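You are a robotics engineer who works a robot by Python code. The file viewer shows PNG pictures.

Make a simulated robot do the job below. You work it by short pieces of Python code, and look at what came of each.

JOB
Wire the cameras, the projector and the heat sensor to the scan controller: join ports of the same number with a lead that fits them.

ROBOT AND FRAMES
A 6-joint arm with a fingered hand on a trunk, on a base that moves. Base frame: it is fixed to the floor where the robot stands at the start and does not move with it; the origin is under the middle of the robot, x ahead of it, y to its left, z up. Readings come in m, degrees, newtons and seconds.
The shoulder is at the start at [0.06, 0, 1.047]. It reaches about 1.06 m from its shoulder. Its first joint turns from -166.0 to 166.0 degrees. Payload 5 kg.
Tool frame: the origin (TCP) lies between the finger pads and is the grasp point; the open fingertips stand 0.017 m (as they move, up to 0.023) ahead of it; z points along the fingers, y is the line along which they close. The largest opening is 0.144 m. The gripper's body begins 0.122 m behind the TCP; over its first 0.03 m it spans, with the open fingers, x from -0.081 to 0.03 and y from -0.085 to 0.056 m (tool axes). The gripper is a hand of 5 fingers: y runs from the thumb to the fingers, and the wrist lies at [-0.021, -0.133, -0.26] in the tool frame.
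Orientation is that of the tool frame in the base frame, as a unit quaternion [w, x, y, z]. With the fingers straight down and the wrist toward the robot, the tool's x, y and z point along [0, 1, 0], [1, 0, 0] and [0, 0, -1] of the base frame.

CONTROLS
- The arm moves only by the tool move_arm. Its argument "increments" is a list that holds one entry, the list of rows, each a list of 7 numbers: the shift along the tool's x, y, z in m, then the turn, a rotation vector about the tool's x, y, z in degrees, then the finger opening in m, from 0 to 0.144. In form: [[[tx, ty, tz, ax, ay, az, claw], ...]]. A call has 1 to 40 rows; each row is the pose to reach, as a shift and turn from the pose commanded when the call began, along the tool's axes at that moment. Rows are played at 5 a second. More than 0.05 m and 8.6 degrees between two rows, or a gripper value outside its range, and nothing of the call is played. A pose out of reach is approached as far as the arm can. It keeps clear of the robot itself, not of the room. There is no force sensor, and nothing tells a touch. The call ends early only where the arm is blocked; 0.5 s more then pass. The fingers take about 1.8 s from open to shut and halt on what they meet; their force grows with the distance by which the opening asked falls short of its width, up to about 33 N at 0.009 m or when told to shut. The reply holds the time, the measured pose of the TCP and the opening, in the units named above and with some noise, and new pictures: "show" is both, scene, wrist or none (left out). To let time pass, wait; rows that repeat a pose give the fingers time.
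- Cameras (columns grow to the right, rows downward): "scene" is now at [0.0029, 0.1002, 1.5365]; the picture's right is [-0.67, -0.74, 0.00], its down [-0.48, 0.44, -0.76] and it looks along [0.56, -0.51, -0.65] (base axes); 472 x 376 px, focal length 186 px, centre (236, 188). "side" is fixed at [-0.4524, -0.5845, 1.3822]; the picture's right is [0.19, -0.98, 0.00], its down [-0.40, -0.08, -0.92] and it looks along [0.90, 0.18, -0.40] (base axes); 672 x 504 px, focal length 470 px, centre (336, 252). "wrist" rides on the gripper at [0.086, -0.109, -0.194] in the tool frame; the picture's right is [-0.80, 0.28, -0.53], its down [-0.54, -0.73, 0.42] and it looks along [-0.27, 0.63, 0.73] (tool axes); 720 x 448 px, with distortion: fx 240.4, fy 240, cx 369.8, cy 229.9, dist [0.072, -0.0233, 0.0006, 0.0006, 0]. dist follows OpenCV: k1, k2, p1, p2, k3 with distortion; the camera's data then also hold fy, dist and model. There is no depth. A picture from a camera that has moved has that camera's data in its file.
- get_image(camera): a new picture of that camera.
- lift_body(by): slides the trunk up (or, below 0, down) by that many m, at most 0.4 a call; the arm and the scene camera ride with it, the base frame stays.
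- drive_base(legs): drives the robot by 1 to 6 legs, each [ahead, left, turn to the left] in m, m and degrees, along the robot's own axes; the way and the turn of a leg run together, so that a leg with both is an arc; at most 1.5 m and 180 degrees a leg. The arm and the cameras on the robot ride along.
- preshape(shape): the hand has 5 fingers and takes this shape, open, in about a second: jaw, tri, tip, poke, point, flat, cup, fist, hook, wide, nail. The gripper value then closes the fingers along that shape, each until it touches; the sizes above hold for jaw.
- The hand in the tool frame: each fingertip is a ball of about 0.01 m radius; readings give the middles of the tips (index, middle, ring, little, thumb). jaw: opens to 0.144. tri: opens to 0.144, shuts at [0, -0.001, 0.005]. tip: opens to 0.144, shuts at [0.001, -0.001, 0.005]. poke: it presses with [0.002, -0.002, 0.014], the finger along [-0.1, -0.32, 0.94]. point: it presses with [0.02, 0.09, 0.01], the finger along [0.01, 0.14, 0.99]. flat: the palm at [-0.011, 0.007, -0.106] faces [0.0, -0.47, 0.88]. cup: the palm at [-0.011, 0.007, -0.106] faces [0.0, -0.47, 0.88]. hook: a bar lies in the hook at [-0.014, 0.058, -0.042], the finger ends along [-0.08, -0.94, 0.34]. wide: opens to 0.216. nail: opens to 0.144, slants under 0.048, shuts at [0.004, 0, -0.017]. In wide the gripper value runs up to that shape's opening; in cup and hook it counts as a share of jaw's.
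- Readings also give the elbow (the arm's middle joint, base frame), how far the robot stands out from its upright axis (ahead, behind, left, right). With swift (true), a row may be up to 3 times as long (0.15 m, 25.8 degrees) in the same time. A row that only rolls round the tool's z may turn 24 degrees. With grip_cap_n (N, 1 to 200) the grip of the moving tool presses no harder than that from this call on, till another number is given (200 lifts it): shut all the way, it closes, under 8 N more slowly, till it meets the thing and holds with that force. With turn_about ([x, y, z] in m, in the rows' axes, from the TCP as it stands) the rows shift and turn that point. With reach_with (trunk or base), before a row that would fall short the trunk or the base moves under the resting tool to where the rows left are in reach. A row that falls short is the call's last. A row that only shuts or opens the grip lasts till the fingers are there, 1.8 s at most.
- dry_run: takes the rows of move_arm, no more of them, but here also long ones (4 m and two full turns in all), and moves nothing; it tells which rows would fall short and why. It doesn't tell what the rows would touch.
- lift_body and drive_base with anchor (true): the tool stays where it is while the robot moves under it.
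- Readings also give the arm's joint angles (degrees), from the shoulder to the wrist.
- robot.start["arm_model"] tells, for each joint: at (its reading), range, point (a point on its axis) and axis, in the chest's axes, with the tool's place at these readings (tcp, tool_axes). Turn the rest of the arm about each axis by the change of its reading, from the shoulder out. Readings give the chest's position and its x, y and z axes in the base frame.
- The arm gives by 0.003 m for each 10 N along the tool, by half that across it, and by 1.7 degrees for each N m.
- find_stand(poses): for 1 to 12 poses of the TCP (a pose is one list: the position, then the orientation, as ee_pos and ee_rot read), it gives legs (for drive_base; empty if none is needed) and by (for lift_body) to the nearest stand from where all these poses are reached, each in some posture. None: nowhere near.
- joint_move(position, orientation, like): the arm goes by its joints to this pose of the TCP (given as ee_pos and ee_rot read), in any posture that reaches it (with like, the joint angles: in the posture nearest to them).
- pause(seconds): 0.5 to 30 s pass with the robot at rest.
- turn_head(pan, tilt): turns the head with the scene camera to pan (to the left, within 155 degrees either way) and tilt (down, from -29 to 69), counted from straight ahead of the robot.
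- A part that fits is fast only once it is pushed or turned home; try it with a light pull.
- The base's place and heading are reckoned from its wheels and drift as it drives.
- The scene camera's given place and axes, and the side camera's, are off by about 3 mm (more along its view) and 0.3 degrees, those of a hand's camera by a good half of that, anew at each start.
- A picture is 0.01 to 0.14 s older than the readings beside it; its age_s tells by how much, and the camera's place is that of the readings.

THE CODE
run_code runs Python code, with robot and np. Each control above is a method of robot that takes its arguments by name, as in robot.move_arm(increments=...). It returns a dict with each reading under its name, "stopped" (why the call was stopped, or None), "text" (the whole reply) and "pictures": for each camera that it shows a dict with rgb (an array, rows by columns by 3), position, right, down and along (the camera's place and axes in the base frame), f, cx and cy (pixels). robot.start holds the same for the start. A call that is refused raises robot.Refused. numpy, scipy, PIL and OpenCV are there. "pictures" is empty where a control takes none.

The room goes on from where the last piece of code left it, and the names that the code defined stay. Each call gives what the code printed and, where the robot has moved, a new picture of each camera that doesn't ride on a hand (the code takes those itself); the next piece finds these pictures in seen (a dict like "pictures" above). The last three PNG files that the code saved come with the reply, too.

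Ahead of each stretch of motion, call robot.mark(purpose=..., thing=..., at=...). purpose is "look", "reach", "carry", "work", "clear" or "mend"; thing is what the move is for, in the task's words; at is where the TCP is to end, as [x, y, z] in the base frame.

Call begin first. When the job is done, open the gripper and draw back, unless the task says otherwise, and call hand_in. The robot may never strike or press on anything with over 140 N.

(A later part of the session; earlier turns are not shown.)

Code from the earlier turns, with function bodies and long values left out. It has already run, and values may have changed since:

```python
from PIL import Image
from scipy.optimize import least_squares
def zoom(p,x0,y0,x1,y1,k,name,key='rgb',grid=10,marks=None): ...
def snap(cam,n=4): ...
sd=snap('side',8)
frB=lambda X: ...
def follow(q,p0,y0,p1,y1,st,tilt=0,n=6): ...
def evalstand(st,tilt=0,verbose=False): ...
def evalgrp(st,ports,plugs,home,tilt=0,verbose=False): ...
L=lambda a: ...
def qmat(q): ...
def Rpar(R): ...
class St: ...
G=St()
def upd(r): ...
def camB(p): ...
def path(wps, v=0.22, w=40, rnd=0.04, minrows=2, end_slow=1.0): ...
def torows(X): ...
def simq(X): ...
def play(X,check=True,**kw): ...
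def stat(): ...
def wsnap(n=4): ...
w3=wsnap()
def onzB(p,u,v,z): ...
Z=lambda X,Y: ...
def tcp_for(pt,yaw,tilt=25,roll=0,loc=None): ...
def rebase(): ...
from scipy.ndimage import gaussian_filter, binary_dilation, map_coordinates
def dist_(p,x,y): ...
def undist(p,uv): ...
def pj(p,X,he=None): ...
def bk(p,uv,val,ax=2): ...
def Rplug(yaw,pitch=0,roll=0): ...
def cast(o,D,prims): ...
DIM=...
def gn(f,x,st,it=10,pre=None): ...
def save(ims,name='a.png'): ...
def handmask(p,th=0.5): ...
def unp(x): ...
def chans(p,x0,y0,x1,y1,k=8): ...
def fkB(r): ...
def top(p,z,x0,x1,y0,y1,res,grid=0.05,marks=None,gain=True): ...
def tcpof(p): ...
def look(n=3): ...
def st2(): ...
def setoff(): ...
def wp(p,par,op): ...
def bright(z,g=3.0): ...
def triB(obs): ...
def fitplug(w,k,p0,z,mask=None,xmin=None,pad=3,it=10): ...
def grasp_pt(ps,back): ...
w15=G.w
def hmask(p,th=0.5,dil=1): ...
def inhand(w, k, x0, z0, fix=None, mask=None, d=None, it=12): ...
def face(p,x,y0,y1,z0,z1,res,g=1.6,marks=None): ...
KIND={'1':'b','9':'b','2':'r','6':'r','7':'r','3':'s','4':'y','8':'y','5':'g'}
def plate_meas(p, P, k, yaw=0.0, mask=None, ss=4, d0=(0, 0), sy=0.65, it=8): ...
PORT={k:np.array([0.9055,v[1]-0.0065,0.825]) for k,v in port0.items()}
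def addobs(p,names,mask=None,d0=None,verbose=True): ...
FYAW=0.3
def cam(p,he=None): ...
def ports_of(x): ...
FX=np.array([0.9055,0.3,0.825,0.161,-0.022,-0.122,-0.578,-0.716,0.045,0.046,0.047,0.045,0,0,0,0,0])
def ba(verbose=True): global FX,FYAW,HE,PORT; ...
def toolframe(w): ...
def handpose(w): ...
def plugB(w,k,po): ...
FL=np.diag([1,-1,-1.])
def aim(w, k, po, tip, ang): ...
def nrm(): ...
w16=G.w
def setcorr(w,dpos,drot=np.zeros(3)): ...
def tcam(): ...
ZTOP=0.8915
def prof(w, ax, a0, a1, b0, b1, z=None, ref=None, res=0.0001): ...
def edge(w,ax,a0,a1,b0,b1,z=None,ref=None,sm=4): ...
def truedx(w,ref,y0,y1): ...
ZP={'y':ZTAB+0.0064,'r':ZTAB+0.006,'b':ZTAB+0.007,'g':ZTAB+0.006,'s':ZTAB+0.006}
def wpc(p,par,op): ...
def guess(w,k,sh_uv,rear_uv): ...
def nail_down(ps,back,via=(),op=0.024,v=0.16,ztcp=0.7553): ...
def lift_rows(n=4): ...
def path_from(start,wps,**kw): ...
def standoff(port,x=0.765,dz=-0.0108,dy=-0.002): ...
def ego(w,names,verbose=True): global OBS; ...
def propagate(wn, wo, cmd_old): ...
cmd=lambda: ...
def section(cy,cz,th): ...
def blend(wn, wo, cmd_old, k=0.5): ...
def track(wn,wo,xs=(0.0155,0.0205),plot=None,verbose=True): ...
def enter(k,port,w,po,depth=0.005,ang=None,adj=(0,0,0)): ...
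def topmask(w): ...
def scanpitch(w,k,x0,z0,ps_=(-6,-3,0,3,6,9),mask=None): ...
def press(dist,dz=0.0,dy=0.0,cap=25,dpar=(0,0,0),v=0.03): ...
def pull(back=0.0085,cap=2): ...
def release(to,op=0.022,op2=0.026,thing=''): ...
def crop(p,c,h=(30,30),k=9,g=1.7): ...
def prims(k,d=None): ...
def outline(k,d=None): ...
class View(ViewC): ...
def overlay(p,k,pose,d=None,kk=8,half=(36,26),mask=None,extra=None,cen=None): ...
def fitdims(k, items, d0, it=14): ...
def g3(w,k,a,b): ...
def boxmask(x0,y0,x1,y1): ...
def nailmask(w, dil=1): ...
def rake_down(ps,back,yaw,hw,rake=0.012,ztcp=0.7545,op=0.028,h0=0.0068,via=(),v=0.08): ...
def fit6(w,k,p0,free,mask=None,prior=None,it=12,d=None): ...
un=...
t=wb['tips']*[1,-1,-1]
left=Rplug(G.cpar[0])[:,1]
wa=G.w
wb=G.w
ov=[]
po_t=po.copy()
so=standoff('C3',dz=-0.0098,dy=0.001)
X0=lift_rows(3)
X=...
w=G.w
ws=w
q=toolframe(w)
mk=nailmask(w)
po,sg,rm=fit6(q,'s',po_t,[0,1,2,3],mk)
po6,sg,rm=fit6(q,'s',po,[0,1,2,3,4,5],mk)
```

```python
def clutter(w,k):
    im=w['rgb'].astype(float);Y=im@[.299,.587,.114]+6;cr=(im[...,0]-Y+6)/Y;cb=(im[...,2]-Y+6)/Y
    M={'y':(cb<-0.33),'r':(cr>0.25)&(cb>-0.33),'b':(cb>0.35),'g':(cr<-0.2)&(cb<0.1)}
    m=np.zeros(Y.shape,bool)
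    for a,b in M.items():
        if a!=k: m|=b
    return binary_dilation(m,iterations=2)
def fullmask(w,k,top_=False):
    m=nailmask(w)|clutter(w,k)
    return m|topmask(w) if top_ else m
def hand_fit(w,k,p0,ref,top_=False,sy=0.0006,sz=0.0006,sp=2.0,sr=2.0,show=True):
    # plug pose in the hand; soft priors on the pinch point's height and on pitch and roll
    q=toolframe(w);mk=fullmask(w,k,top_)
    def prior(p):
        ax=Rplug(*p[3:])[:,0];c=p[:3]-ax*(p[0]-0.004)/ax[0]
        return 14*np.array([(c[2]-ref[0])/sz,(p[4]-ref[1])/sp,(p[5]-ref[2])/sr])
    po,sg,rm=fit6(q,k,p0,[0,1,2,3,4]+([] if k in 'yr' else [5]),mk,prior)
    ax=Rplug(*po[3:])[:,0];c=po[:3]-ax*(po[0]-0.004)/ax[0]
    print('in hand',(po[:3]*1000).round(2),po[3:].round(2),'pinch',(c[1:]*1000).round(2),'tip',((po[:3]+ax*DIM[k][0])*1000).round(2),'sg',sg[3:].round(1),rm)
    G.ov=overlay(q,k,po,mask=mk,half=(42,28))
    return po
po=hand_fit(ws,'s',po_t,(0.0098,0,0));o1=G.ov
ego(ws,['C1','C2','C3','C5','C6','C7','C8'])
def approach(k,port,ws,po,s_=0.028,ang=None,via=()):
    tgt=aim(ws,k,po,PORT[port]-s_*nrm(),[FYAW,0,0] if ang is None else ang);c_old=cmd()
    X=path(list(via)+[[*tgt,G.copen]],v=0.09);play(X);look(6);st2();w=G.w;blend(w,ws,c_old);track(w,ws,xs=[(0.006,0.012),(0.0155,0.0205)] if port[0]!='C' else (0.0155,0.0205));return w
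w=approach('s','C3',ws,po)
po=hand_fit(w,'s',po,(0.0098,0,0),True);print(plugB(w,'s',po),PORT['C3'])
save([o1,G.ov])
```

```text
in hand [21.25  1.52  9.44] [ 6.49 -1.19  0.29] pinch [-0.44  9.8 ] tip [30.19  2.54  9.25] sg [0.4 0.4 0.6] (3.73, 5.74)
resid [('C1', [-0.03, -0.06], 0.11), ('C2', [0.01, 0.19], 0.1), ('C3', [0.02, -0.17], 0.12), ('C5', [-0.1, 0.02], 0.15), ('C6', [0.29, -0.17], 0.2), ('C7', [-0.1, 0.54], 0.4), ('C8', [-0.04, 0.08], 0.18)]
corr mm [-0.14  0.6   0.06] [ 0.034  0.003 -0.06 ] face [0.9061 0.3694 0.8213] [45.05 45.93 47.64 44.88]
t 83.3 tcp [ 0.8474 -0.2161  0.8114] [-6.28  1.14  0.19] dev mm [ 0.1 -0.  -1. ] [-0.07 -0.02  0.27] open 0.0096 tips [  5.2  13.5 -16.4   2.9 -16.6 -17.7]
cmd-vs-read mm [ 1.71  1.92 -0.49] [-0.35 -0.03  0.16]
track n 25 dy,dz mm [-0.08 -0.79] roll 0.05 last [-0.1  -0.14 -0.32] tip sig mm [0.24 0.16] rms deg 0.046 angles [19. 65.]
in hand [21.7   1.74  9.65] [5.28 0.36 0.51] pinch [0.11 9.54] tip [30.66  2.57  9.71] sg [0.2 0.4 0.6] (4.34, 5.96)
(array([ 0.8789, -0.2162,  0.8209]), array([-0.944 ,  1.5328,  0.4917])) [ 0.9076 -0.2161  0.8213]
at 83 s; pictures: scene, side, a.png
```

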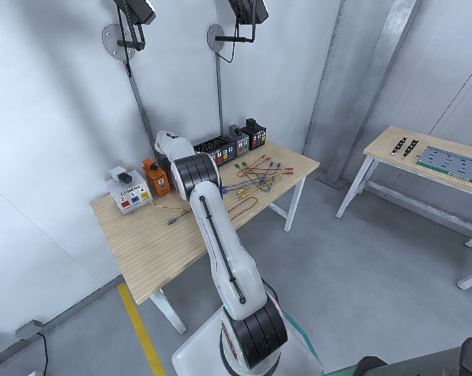

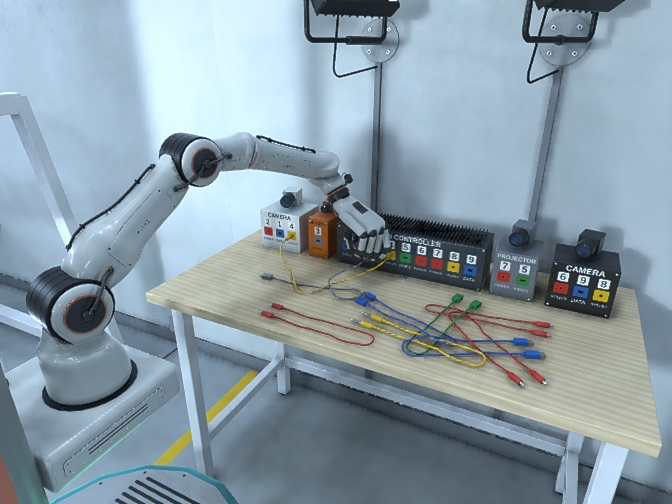

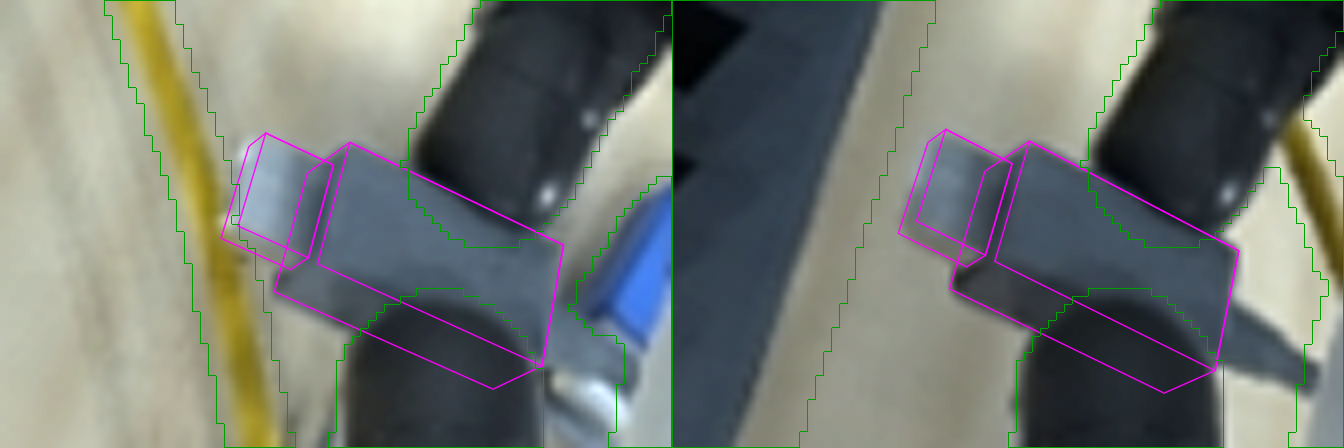

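```python
def depth_of(w,k,po,port,yr):
    # depth of the tip behind the face (mm), with the hand's x taken from the box's top front edge
    e=edge(w,0,0.893,0.925,*yr);cx=cam(w)[0][0]-FX[0];tn=cx/(cam(w)[0][2]-ZTOP);r_=0.003
    exp_=FX[0]+r_*(1+tn-np.sqrt(1+tn*tn))
    return round((plugB(w,k,po)[0][0]+exp_-e-PORT[port][0])*1000,2),round((exp_-e)*1000,2)
def yr_(port): return (PORT[port][1]+0.06,PORT[port][1]+0.10)
print(depth_of(w,'s',po,'C3',yr_('C3')))
def enter2(k,port,w,po,depth=0.004,ang=None,adj=(0,0,0),yr=None):
    yr=yr_(port) if yr is None else yr;d0,dx=depth_of(w,k,po,port,yr);c_old=cmd()
    enter(k,port,w,po,depth-dx/1000,ang,adj);wn=G.w;blend(wn,w,c_old)
    track(wn,ws,xs=[(0.006,0.012),(0.0155,0.0205)] if port[0]!='C' else (0.0155,0.0205))
    t,a=plugB(wn,k,po);print('tip off mm',((t-PORT[port])[1:]*1000).round(2),a.round(2),'depth',depth_of(wn,k,po,port,yr)[0],'wanted',depth*1000)
    return wn
robot.mark(purpose='work',thing='grey plug into controller port 3',at=L(frB(PORT['C3']-[0.022,0.0,0.01])))
wp_=w;w=enter2('s','C3',w,po)
save([overlay(toolframe(a),'s',po,cen=(368,275),half=(36,26)) for a in (wp_,w)])
```

```text
(np.float64(-29.88), np.float64(-1.18))
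step [33.6 -0.7  1.3] [ 1.32 -1.48 -0.63]
t 85.5 tcp [ 0.8784 -0.2166  0.812 ] [-5.   -0.33 -0.66] dev mm [-2.4  0.3 -1.7] [-0.11 -0.01  0.05] open 0.0095 tips [  5.2  13.5 -16.4   1.1 -16.7 -18.3]
cmd-vs-read mm [3.25 0.2  0.07] [ 0.11 -0.03  0.08]
track n 22 dy,dz mm [-0.28 -0.14] roll 0.021 last [0.01 0.01 0.  ] tip sig mm [0.27 0.23] rms deg 0.052 angles [19. 60.]
tip off mm [-0.02 -0.53] [ 0.35 -0.01 -0.09] depth 1.21 wanted 4.0
at 85 s; pictures: scene, side, a.png
```

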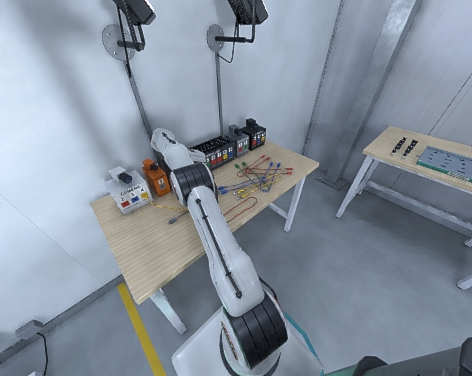

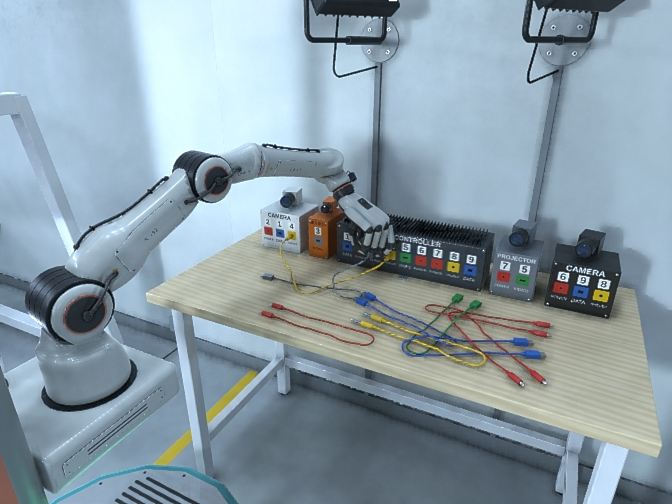

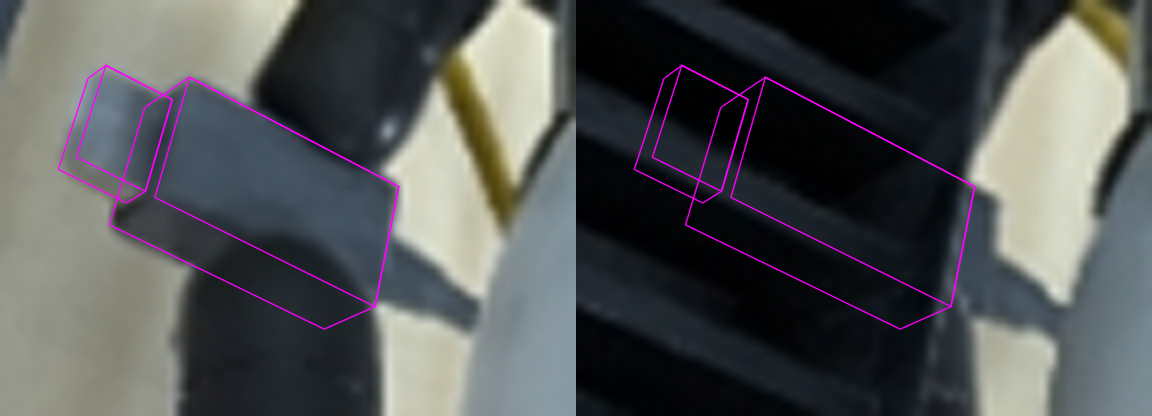

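```python
robot.mark(purpose='mend',thing='grey plug into controller port 3',at=L(frB(G.cp-0.031*nrm())))
wb=w;c_old=cmd();play(path([[*(G.cp-0.031*nrm()+[0,0.0008,0.0016]),*G.cpar,0]],v=0.06));look(6);st2();w=G.w
blend(w,wb,c_old);track(w,ws)
ZTAB=0.7617
for k in 'sg': DIM[k]=list(np.array(DIM[k])*1.0066)
DIM['y']=[0.0297,0.0032,0.0032,0.030,0.0065,0.0065]
for k in DIM: ZP[k]=ZTAB+DIM[k][5]
po=hand_fit(w,'s',po+[-0.002,-0.0008,-0.0013,0,0,0],(0.0084,0,0),True);print(plugB(w,'s',po),PORT['C3'],depth_of(w,'s',po,'C3',yr_('C3')))
o1=G.ov
p2=hand_fit(w,'s',po,(0.0084,0,0),True,sz=0.01)
print('yellow')
for a in (w15,w16):
    hand_fit(a,'y',[0.0236,0.003,0.0095,5,0,0],(0.0095,0,0),sz=0.01,sp=10)
save([o1,G.ov])
# wood grain check of the bench height
for z in (0.760,0.7617,0.7633,0.765):
    P_=[]
    for a in (w3,ws,sd):
        A_,P=prof(a,0,0.845,0.895,-0.42,-0.34,z=z);Y=P.sum(1);Y=Y/gaussian_filter(Y,90,mode='nearest')-1;P_.append(gaussian_filter(Y,12))
    sh=lambda a,b:max((np.corrcoef(a[60:-60],b[60+s_:len(b)-60+s_])[0,1].round(3),s_/10) for s_ in range(-55,56))
    print(z,sh(P_[1],P_[0]),sh(P_[1],P_[2]))
```

```text
t 87.2 tcp [ 0.8511 -0.216   0.8128] [-4.78 -0.22 -0.6 ] dev mm [ 1.2  0.3 -2.5] [0.11 0.11 0.1 ] open 0.0092 tips [  5.2  13.5 -16.4   4.4 -18.3 -17.5]
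cmd-vs-read mm [-0.83  0.19 -0.12] [-0.02  0.1  -0.15]
track n 27 dy,dz mm [-0.7   1.07] roll -0.047 last [0.   0.   0.01] tip sig mm [0.25 0.17] rms deg 0.054 angles [19. 65.]
in hand [19.87 -1.52  8.24] [-3.    0.46  0.98] pinch [-0.69  8.12] tip [28.92 -1.99  8.32] sg [0.3 0.5 0.6] (4.62, 6.14)
(array([ 0.8801, -0.2208,  0.8218]), array([-7.8157,  0.2401,  0.3129])) [ 0.9076 -0.2161  0.8213] (np.float64(-28.43), np.float64(-0.99))
in hand [19.61 -2.12  7.35] [-3.49 -0.14  0.76] pinch [-1.17  7.39] tip [28.65 -2.67  7.33] sg [0.3 0.5 0.6] (4.57, 6.21)
yellow
in hand [22.02  1.85  6.87] [6.13 0.31 0.  ] pinch [-0.09  6.77] tip [51.55  5.02  7.03] sg [0.3 0.5] (1.75, 4.09)
in hand [22.51  1.93  7.58] [4.88 0.21 0.  ] pinch [0.36 7.51] tip [52.1   4.46  7.68] sg [0.3 0.4] (1.79, 3.86)
0.76 (np.float64(0.997), 0.7) (np.float64(0.887), 3.3)
0.7617 (np.float64(0.994), 0.0) (np.float64(0.939), 0.4)
0.7633 (np.float64(0.993), -0.8) (np.float64(0.936), -2.4)
0.765 (np.float64(0.992), -1.4) (np.float64(0.876), -5.0)
at 87 s; pictures: scene, side, a.png
```

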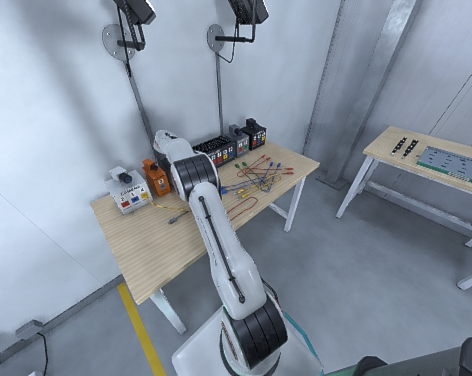

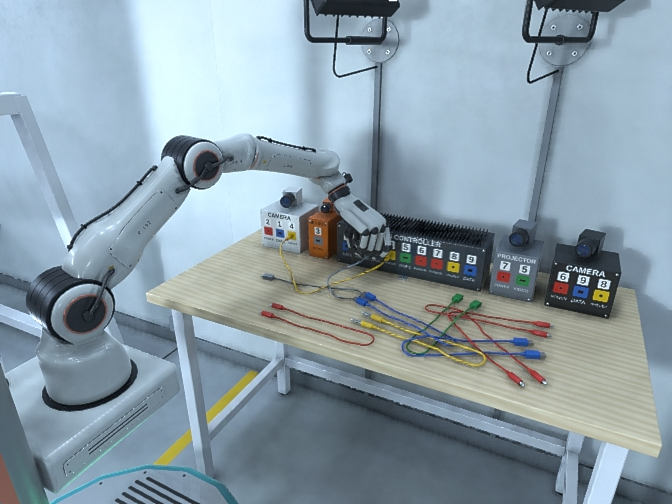

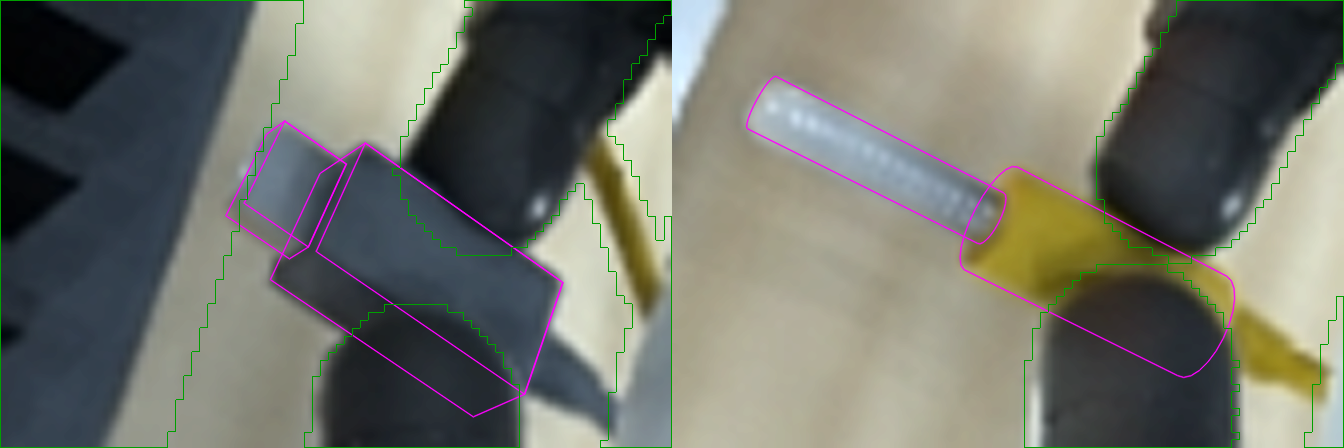

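```python
save([bright(zoom(a,330,225,410,345,7,None),2.4) for a in (wp_,wb,w)],'a.png')
sdx=snap('side',6);zoom(sdx,255,215,405,325,8,'b.png')
```

```text
at 87 s; pictures: a.png, b.png
```

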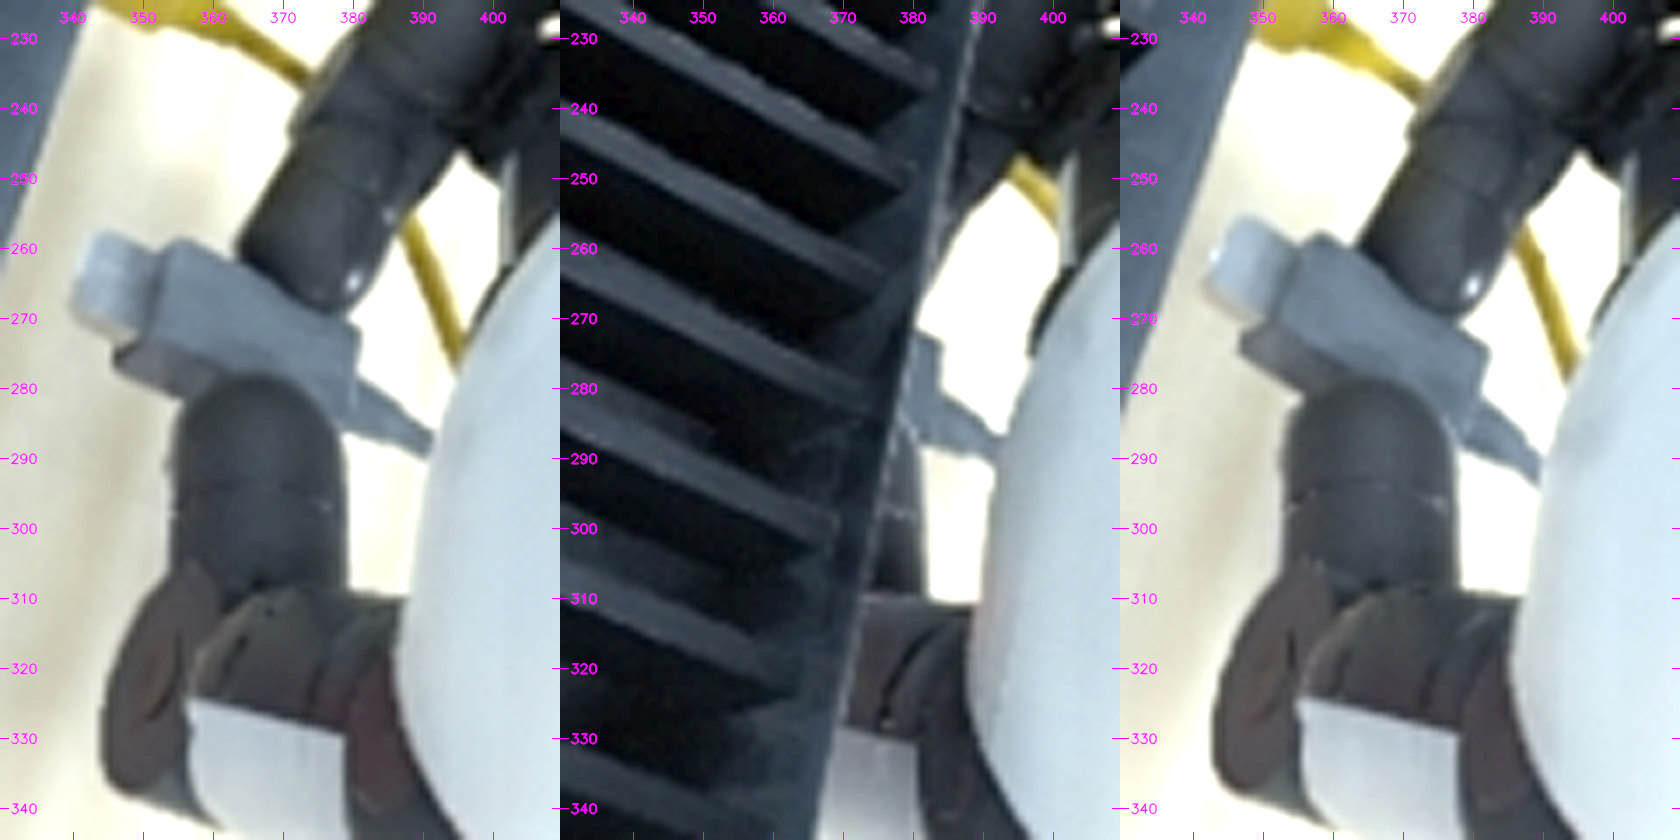

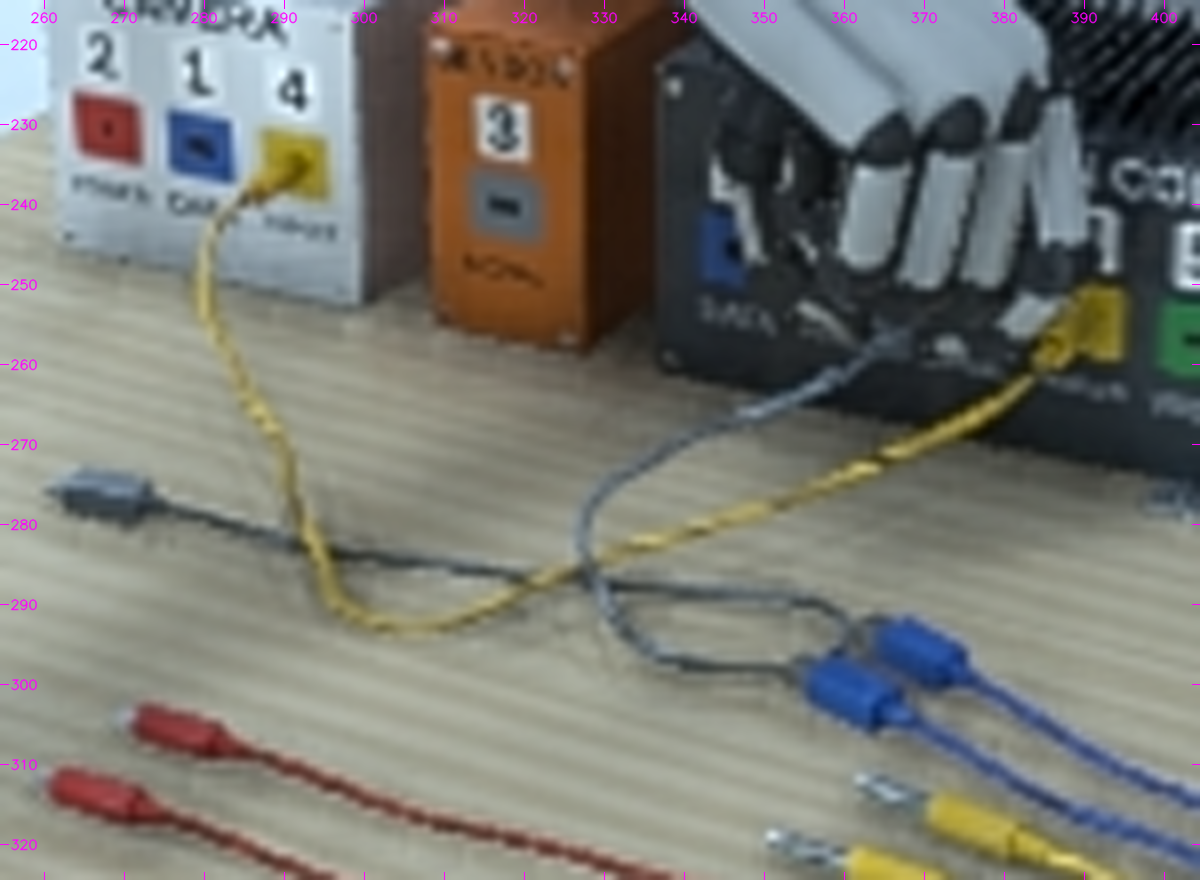

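```python
po=hand_fit(w,'s',po,(0.0081,0,0),True)
robot.mark(purpose='work',thing='grey plug into controller port 3',at=L(frB(PORT['C3']-[0.021,0.0,0.008])))
# turn on the way to a short standoff, then look once more, as the turn is large
tgt=aim(w,'s',po,PORT['C3']-0.019*nrm(),[FYAW,0,0]);c_old=cmd();wb=w
play(path([[*tgt,0]],v=0.05,w=15));look(6);st2();w=G.w;blend(w,wb,c_old);track(w,ws)
po=hand_fit(w,'s',po,(0.0081,0,0),True);print(plugB(w,'s',po),PORT['C3'],depth_of(w,'s',po,'C3',yr_('C3')));o1=G.ov
wp_=w;w=enter2('s','C3',w,po,depth=0.003)
save([o1,overlay(toolframe(w),'s',po,cen=(368,275),half=(36,28))])
```

```text
in hand [19.83 -1.76  7.94] [-3.46 -0.06  0.87] pinch [-0.81  7.96] tip [28.87 -2.31  7.93] sg [0.3 0.5 0.6] (4.58, 6.18)
t 88.8 tcp [ 0.8583 -0.2158  0.8147] [ 3.92 -0.23 -0.85] dev mm [ 0.3  0.  -0.3] [ 0.15 -0.17  0.07] open 0.0092 tips [  5.2  13.5 -16.4   4.4 -18.3 -17.5]
cmd-vs-read mm [ 0.68 -0.35 -1.02] [ 0.   -0.24 -0.08]
track n 25 dy,dz mm [-0.69 -0.24] roll -0.089 last [-0.03 -0.03 -0.04] tip sig mm [0.28 0.18] rms deg 0.048 angles [19. 65.]
in hand [20.   -1.53  8.14] [-3.04  0.22  0.89] pinch [-0.68  8.08] tip [29.05 -2.01  8.18] sg [0.3 0.4 0.7] (4.62, 5.83)
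(array([ 0.8883, -0.217 ,  0.8225]), array([ 0.8156,  0.1395, -0.0854])) [ 0.9076 -0.2161  0.8213] (np.float64(-20.14), np.float64(-0.89))
step [23.1  1.1 -1.1] [-0.44 -0.13  0.09]
t 90.6 tcp [ 0.8776 -0.2155  0.8116] [ 3.11 -0.18 -0.79] dev mm [-3.6 -0.8 -2.2] [-0.21  0.02  0.03] open 0.0091 tips [  5.2  13.5 -16.4   3.2 -17.2 -18.1]
cmd-vs-read mm [4.42 0.21 1.34] [-0.09  0.08  0.3 ]
track n 26 dy,dz mm [ 0.13 -0.04] roll 0.039 last [0.01 0.01 0.01] tip sig mm [0.26 0.18] rms deg 0.041 angles [19. 65.]
tip off mm [-0.21 -1.04] [0.19 0.09 0.03] depth -1.08 wanted 3.0
at 91 s; pictures: scene, side, a.png
```

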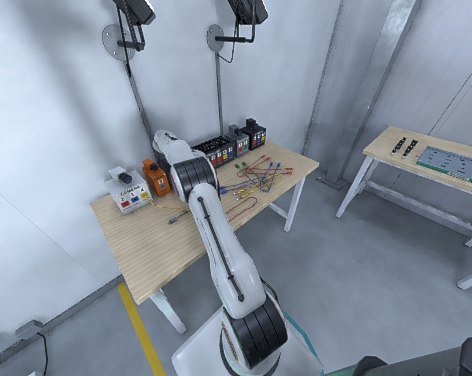

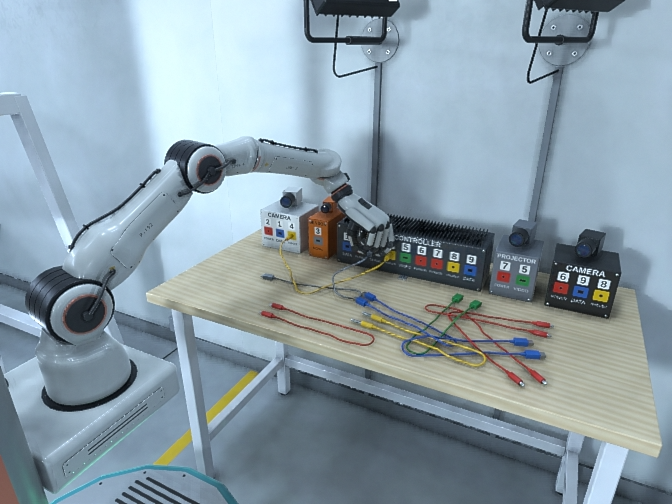

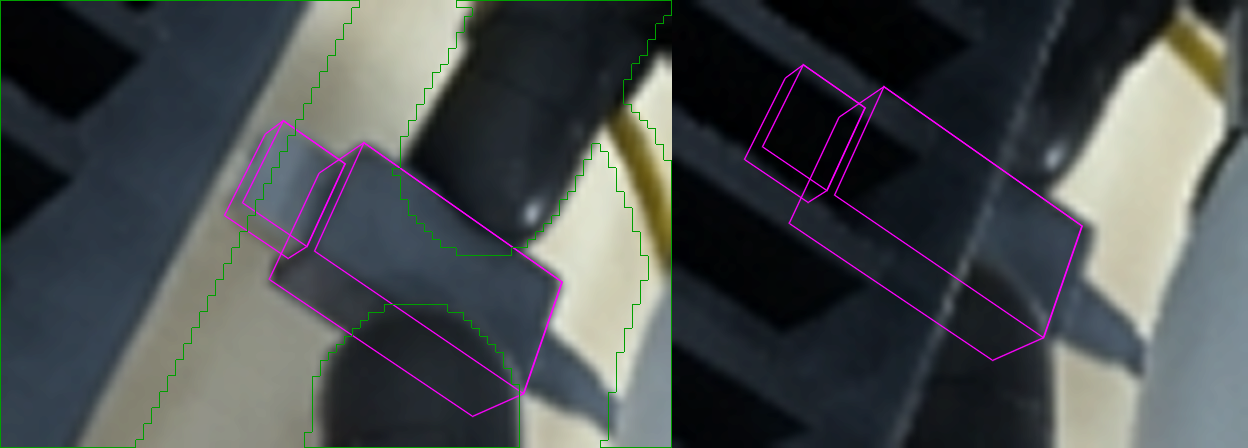

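```python
wblk=w
for p in G.pics: print(p['i'],p['ee'][0].round(3),end='; ')
print()
ps_y=np.array([0.004+0.0181,0.0025,0.0108,1.95,0,0])
wy=[p for p in G.pics if abs(p['ee'][0][0]-0.8556)<0.003 and abs(p['ee'][0][1]+0.264)<0.004]
print([ (p['i'],depth_of(p,'y',ps_y,'C4',yr_('C4'))) for p in wy])
wt=[p for p in G.pics if abs(p['ee'][0][0]-0.6627)<0.003][-1]
zoom(wt,0,0,720,448,1.6,'w.png',grid=0)
```

```text
0 [ 0.728 -0.001  0.87 ]; 1 [ 0.819 -0.118  0.803]; 2 [ 0.82  -0.119  0.804]; 3 [ 0.82  -0.118  0.804]; 4 [ 0.82  -0.118  0.804]; 5 [ 0.82  -0.118  0.804]; 6 [ 0.814 -0.118  0.778]; 7 [ 0.815 -0.118  0.777]; 8 [ 0.816 -0.118  0.779]; 9 [ 0.81  -0.116  0.82 ]; 10 [ 0.81  -0.116  0.91 ]; 11 [ 0.816 -0.114  0.789]; 12 [ 0.817 -0.114  0.758]; 13 [ 0.816 -0.116  0.756]; 14 [ 0.817 -0.114  0.797]; 15 [0.764 0.07  0.811]; 16 [0.833 0.068 0.809]; 17 [0.857 0.068 0.81 ]; 18 [0.883 0.068 0.81 ]; 19 [0.884 0.069 0.808]; 20 [0.885 0.067 0.809]; 21 [0.877 0.069 0.811]; 22 [0.787 0.02  0.849]; 23 [ 0.782 -0.153  0.754]; 24 [ 0.782 -0.153  0.754]; 25 [ 0.764 -0.267  0.809]; 26 [ 0.835 -0.263  0.81 ]; 27 [ 0.855 -0.267  0.81 ]; 28 [ 0.836 -0.267  0.807]; 29 [ 0.859 -0.265  0.81 ]; 30 [ 0.884 -0.266  0.81 ]; 31 [ 0.88  -0.264  0.812]; 32 [ 0.775 -0.234  0.855]; 33 [0.69  0.119 0.795]; 34 [0.672 0.111 0.757]; 35 [0.669 0.11  0.754]; 36 [0.669 0.11  0.754]; 37 [0.662 0.112 0.754]; 38 [0.662 0.112 0.753]; 39 [ 0.765 -0.216  0.812]; 40 [ 0.848 -0.217  0.811]; 41 [ 0.879 -0.217  0.81 ]; 42 [ 0.852 -0.216  0.814]; 43 [ 0.859 -0.217  0.815]; 44 [ 0.878 -0.215  0.812]; 
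[(27, (np.float64(-1.96), np.float64(-2.42)))]
at 91 s; pictures: w.png
```

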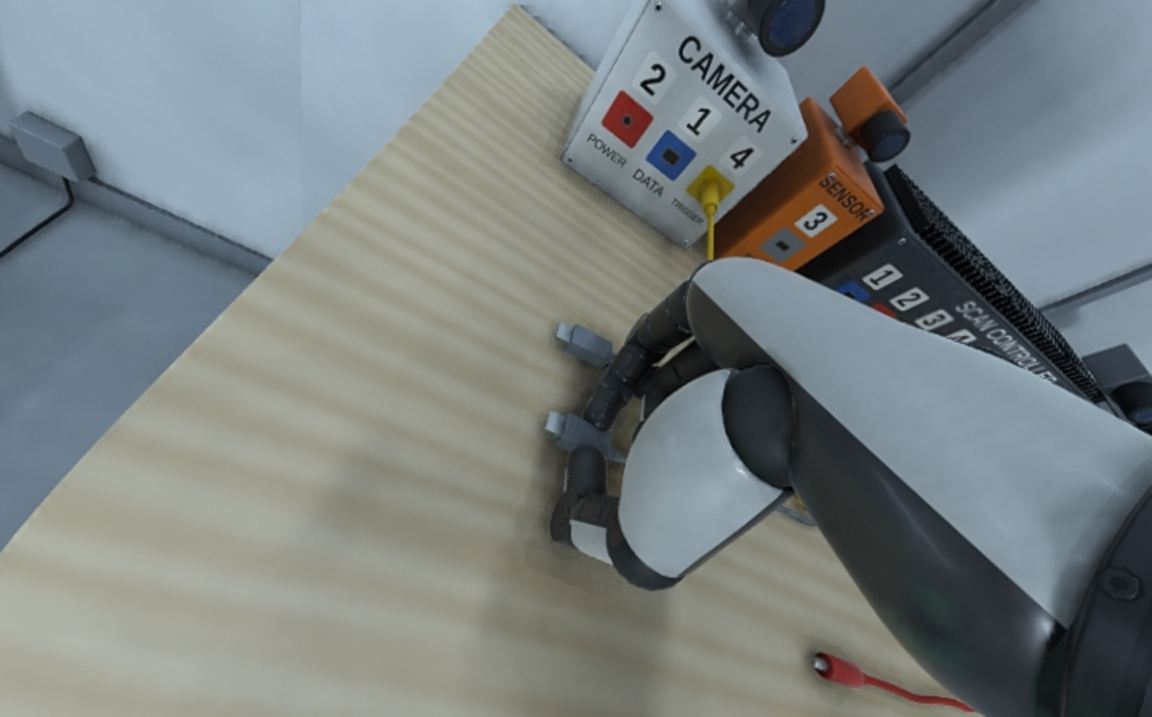

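```python
def egofree(w,names,grain=None,d0=None,sp=0.004,sr=0.002):
    w['corr']=np.zeros(6);ob=[]
    for rep in range(2):
        ob=[]
        for k in names:
            r=plate_meas(w,PORT[k],KIND[k[1]],FYAW,it=10)
            if r is not None: ob.append((k,r[0],np.hypot(r[2],0.08)))
        def f(x):
            w['corr']=x;return np.concatenate([(pj(w,PORT[k])-uv)/sg for k,uv,sg in ob]+[x/np.array([sp]*3+[sr]*3)])
        r=least_squares(f,w['corr'],x_scale=1e-3);f(r.x)
    C=np.linalg.inv(r.jac.T@r.jac);Rc=cam(w)[1]
    print(w['i'],'corr',(Rc@r.x[:3]*1000).round(2),np.degrees(Rc@r.x[3:]).round(2),'sig',np.sqrt(np.diag(Rc@C[:3,:3]@Rc.T))*1000,'res',r.fun[:-6].round(1))
    return ob
ob=egofree(wt,['L2','L1','S3'])
def grainprof(w,x0,x1,y0,y1,z=ZTAB):
    A_,P=prof(w,0,x0,x1,y0,y1,z=z,res=0.0002);Y=P.sum(1);return A_,gaussian_filter(Y/gaussian_filter(Y,45,mode='nearest')-1,5)
A_,g15=grainprof(w15,0.60,0.89,0.185,0.225)
def gshift(w):
    _,g=grainprof(w,0.60,0.89,0.185,0.225);out=[]
    for c in range(200,len(g)-199,175):
        a=g15[c-150:c+150];cc=np.array([np.corrcoef(a,g[c-150+s_:c+150+s_])[0,1] for s_ in range(-35,36)]);j=np.argmax(cc);out.append((A_[c],(j-35)*0.2,cc[j]))
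    return np.array(out)
o=gshift(wt);print(o.round(3).T)
print('camera height over bench',cam(wt)[0][2]-ZTAB,'camera over TCP',cam(toolframe(wt))[0],'bench in hand frame',ZTAB-handpose(wt)[0][2])
```

```text
38 corr [0.81 2.12 0.96] [ 0.13 -0.01 -0.03] sig [0.6683 0.617  0.7071] res [ 0.1 -0.4  0.2  0.3 -0.3  0.2]
code76:17: RuntimeWarning: invalid value encountered in divide
  A_,P=prof(w,0,x0,x1,y0,y1,z=z,res=0.0002);Y=P.sum(1);return A_,gaussian_filter(Y/gaussian_filter(Y,45,mode='nearest')-1,5)
[[ 0.64   0.675  0.71   0.745  0.78   0.815  0.85 ]
 [-7.    -7.    -4.6    1.8    1.4    1.     0.6  ]
 [   nan    nan  0.391  0.785  0.89   0.902  0.928]]
camera height over bench 0.18806709009555145 camera over TCP [0.0857 0.1086 0.195 ] bench in hand frame 0.006876760308626939
at 91 s; pictures: none, as the robot has not moved
```

```python
def hpim(p,x0,x1,y0,y1,res,z=None):
    im=top(p,ZTAB if z is None else z,x0,x1,y0,y1,res,grid=0,gain=False).astype(np.float32).sum(2);ok=im>30
    b=gaussian_filter(im*ok,0.012/res)/(gaussian_filter(ok*1.,0.012/res)+1e-6);return np.where(ok,im/(b+1)-1,0)
ims=[hpim(p,0.48,0.92,-0.1,0.3,0.001) for p in (wt,w15,w3,sd)]
Image.fromarray(np.clip(128+np.hstack(ims)*1300,0,255).astype(np.uint8)).save('a.png')
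```

```text
at 91 s; pictures: a.png
```

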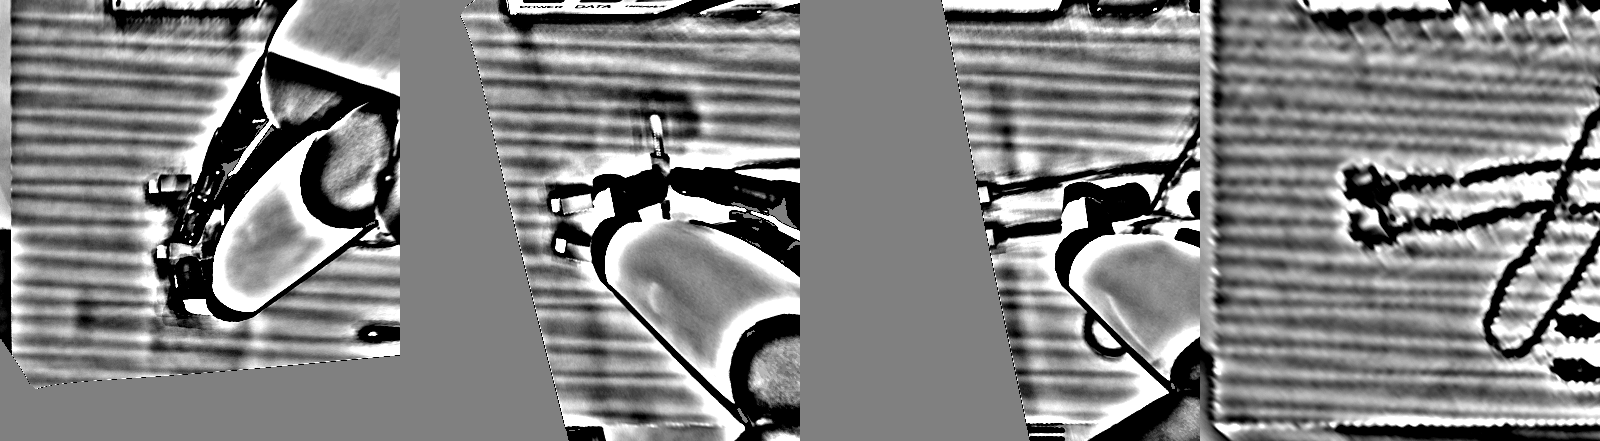

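```python
def gwin(w,xc,yc,hx=0.03,hy=0.012):
    A_,P=prof(w,0,xc-hx-0.012,xc+hx+0.012,yc-hy,yc+hy,z=ZTAB,res=0.0002);Y=np.log(P.sum(1)+1)
    return gaussian_filter(Y,8,order=1,mode='nearest')-gaussian_filter(Y,40,order=1,mode='nearest')
def gsh(w,ref,xc,yc,hx=0.03):
    a=gwin(ref,xc,yc,hx)[60:-60];g=gwin(w,xc,yc,hx);S_=range(-30,31);cc=np.array([np.corrcoef(a,g[60+s_:len(g)-60+s_])[0,1] for s_ in S_]);j=int(np.clip(np.argmax(cc),1,59))
    return (j-30+0.5*(cc[j-1]-cc[j+1])/(cc[j-1]-2*cc[j]+cc[j+1]))*0.0002,cc[j]
WIN=[(0.86,0.19),(0.83,0.17),(0.80,0.19),(0.77,0.18),(0.735,0.18),(0.65,0.165),(0.585,0.135),(0.545,0.125),(0.535,0.10)]
for ref in (w15,sd):
    egofree(wt,['L2','L1','S3']);gobs=[]
    for xc,yc in WIN+([(0.55,0.22),(0.6,0.22),(0.66,0.22),(0.72,0.22),(0.78,0.24),(0.85,0.24)] if ref is sd else []):
        s_,c=gsh(wt,ref,xc,yc,0.022);print((xc,yc),round(s_*1000,2),round(c,2),end='; ')
        if c>0.75: gobs.append((xc-np.tan(np.radians(FYAW))*yc,pj(wt,[xc+s_-np.tan(np.radians(FYAW))*yc,yc,ZTAB])))
    def f(x):
        wt['corr']=x
        return np.concatenate([(pj(wt,PORT[k])-uv)/sg for k,uv,sg in ob]+[[(bk(wt,uv,ZTAB)[0]-xc)/0.0003 for xc,uv in gobs],x/np.array([0.004]*3+[0.002]*3)])
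    r=least_squares(f,wt['corr'],x_scale=1e-3,loss='soft_l1');f(r.x);Rc=cam(wt)[1];C=np.linalg.inv(r.jac.T@r.jac)
    print('\ncorr',(Rc@r.x[:3]*1000).round(2),np.degrees(Rc@r.x[3:]).round(2),'sig',np.sqrt(np.diag(Rc@C[:3,:3]@Rc.T))*1000,'res',r.fun[:-6].round(1))
    o,R=handpose(wt);print('bench in hand frame',ZTAB-o[2],Rpar(R@FL))
```

```text
38 corr [0.81 2.12 0.96] [ 0.13 -0.01 -0.03] sig [0.6683 0.617  0.7071] res [ 0.1 -0.4  0.2  0.3 -0.3  0.2]
(0.86, 0.19) 0.26 0.99; (0.83, 0.17) 0.56 1.0; (0.8, 0.19) 0.93 0.99; (0.77, 0.18) 1.04 1.0; (0.735, 0.18) 1.62 0.97; (0.65, 0.165) 2.29 0.97; (0.585, 0.135) 1.86 0.91; code78:3: RuntimeWarning: invalid value encountered in log
  A_,P=prof(w,0,xc-hx-0.012,xc+hx+0.012,yc-hy,yc+hy,z=ZTAB,res=0.0002);Y=np.log(P.sum(1)+1)
(0.545, 0.125) nan nan; (0.535, 0.1) nan nan; 
corr [-1.33  0.31  1.73] [ 0.28 -0.02  0.29] sig [0.3809 0.7764 0.9861] res [ 0.6  0.6 -0.4  0.1 -0.7 -0.9 -1.5 -0.9 -0.2 -0.2  1.2  2.6  0.9]
bench in hand frame 0.006353158914491286 [81.298   0.4678 -0.2753]
38 corr [0.81 2.12 0.96] [ 0.13 -0.01 -0.03] sig [0.6683 0.617  0.7071] res [ 0.1 -0.4  0.2  0.3 -0.3  0.2]
(0.86, 0.19) -0.24 0.95; (0.83, 0.17) 0.07 0.95; (0.8, 0.19) 0.43 0.96; (0.77, 0.18) 0.55 0.97; (0.735, 0.18) 0.42 0.94; (0.65, 0.165) -0.12 0.97; (0.585, 0.135) 0.21 0.95; (0.545, 0.125) nan nan; (0.535, 0.1) nan nan; (0.55, 0.22) nan nan; (0.6, 0.22) 0.0 0.97; (0.66, 0.22) 0.11 0.97; (0.72, 0.22) 0.39 0.96; (0.78, 0.24) 0.45 0.99; (0.85, 0.24) 0.31 0.97; 
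corr [0.4  2.02 0.33] [ 0.13 -0.12 -0.  ] sig [0.2447 0.5061 0.6537] res [ 0.3 -0.6  0.2  0.2 -0.4  0.2 -1.2 -0.4  0.6  0.9  0.4 -1.1  0.5 -0.4 -0.5  0.3  0.5  0.4]
bench in hand frame 0.0073161132514228955 [81.0093  0.3286 -0.3895]
at 91 s; pictures: none, as the robot has not moved
```

```python
ZB=0.0069
def dims_in_hand(k,pics,p0,d0,free=(0,1,3,4,5)):
    rnd=k in 'yr';free=list(free);n=len(free);d0=np.array(d0,float)
    def un(x,i):
        d=d0.copy();d[free]=x[:n]
        if rnd: d[2]=d[1];d[5]=d[4]
        return np.array([x[n+3*i],x[n+1+3*i],ZB+d[5],x[n+2+3*i],0,0]),d
    x0=np.r_[d0[free],np.tile(p0,len(pics))];DIM[k]=list(d0)
    for rep in range(2):
        V=[View(toolframe(a),k,un(x0,i)[0],fullmask(a,k),pad=3) for i,a in enumerate(pics)]
        f=lambda x:np.r_[np.concatenate([v.res(k,*un(x,i)) for i,v in enumerate(V)]),10*(x[:n]-d0[free])/0.0004]
        x0,sg=gn(f,x0,[3e-4]*n+[4e-4,4e-4,1]*len(pics),6,lambda x:[v.reweight(k,*un(x,i)) for i,v in enumerate(V)]);DIM[k]=list(un(x0,0)[1])
    print(k,(np.array(DIM[k])*1000).round(2),x0[n:].round(4),[v.rms for v in V])
dims_in_hand('s',[G.pics[36],G.pics[38]],[0.0225,0.003,5],[0.009,0.006,0.0022,0.0297,0.00775,0.0053])
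for i in (38,39,40,42,43):
    print(i,end=' ');hand_fit(G.pics[i],'s',[0.022,0.003,0.012,5,0,0] if i<42 else [0.021,0.0005,0.012,-3,0,0],(0.012,0,0),i>39,sz=0.01)
dims_in_hand('y',[G.pics[23],G.pics[24]],[0.026,0.003,1],[0.029,0.003,0.003,0.030,0.0064,0.0064],free=(0,1,3,4))
for i,y0 in ((24,2),(14,1),(15,5),(16,5),(25,0),(26,0),(28,2)):
    print(i,end=' ');hand_fit(G.pics[i],'y',[0.024,0.003,0.012,y0,0,0],(0.012,0,0),sz=0.01,sp=10)
```

```text
s [ 8.81  5.77  2.2  29.6   8.16  5.24] [0.0224 0.0029 4.1071 0.0225 0.0026 5.4522] [(3.07, 4.77), (3.02, 4.61)]
38 in hand [22.45  2.57 12.  ] [ 4.87 -0.42  0.  ] pinch [ 0.99 12.13] tip [31.22  3.31 11.93] sg [0.3 0.4 0.5] (3.06, 4.63)
39 in hand [21.33  2.2  10.31] [ 5.84 -1.39  0.13] pinch [ 0.42 10.74] tip [30.09  3.09 10.1 ] sg [0.4 0.4 0.6] (3.87, 6.22)
40 in hand [21.46  1.71  9.43] [ 5.08 -0.22 -0.16] pinch [0.15 9.49] tip [30.23  2.49  9.39] sg [0.2 0.3 0.6] (4.54, 5.43)
42 in hand [19.89 -1.33  8.85] [-4.31 -0.61  0.76] pinch [-0.13  9.02] tip [28.68 -2.    8.76] sg [0.4 0.5 0.6] (4.5, 6.04)
43 in hand [19.22 -2.18  7.31] [-3.92 -0.35  0.45] pinch [-1.13  7.4 ] tip [28.01 -2.78  7.25] sg [0.3 0.4 0.6] (4.19, 6.07)
y [29.16  3.29  3.29 29.66  6.59  6.59] [ 0.0254  0.0001 -0.0291  0.0255  0.0043  1.4932] [(2.53, 4.34), (2.74, 4.98)]
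24 in hand [24.72  3.25 11.76] [ 0.8  -1.73  0.  ] pinch [ 2.96 12.38] tip [53.86  3.66 10.88] sg [0.3 0.5] (2.9, 4.88)
14 in hand [20.17 -0.08  5.34] [-0.39 -2.55  0.  ] pinch [0.03 6.06] tip [49.3  -0.28  4.05] sg [0.4 0.6] (2.56, 4.57)
15 in hand [22.88  3.6   9.67] [ 4.13 -2.44  0.  ] pinch [ 2.24 10.48] tip [51.93  5.7   8.43] sg [0.3 0.5] (2.04, 4.15)
16 in hand [22.9   2.69  8.76] [ 3.38 -2.11  0.  ] pinch [1.58 9.46] tip [51.99  4.41  7.69] sg [0.3 0.5] (1.91, 3.92)
25 in hand [23.08 -0.59  5.87] [-0.23 -1.75  0.  ] pinch [-0.51  6.45] tip [52.22 -0.7   4.98] sg [0.4 0.6] (1.7, 3.57)
26 in hand [23.66  0.57  7.82] [ 0.51 -1.11  0.  ] pinch [0.39 8.2 ] tip [52.82  0.83  7.26] sg [0.3 0.4] (1.79, 4.18)
28 in hand [22.19  0.45  5.67] [ 1.54 -2.98  0.  ] pinch [-0.03  6.61] tip [51.3   1.24  4.15] sg [0.3 0.4] (1.79, 4.25)
at 91 s; pictures: none, as the robot has not moved
```

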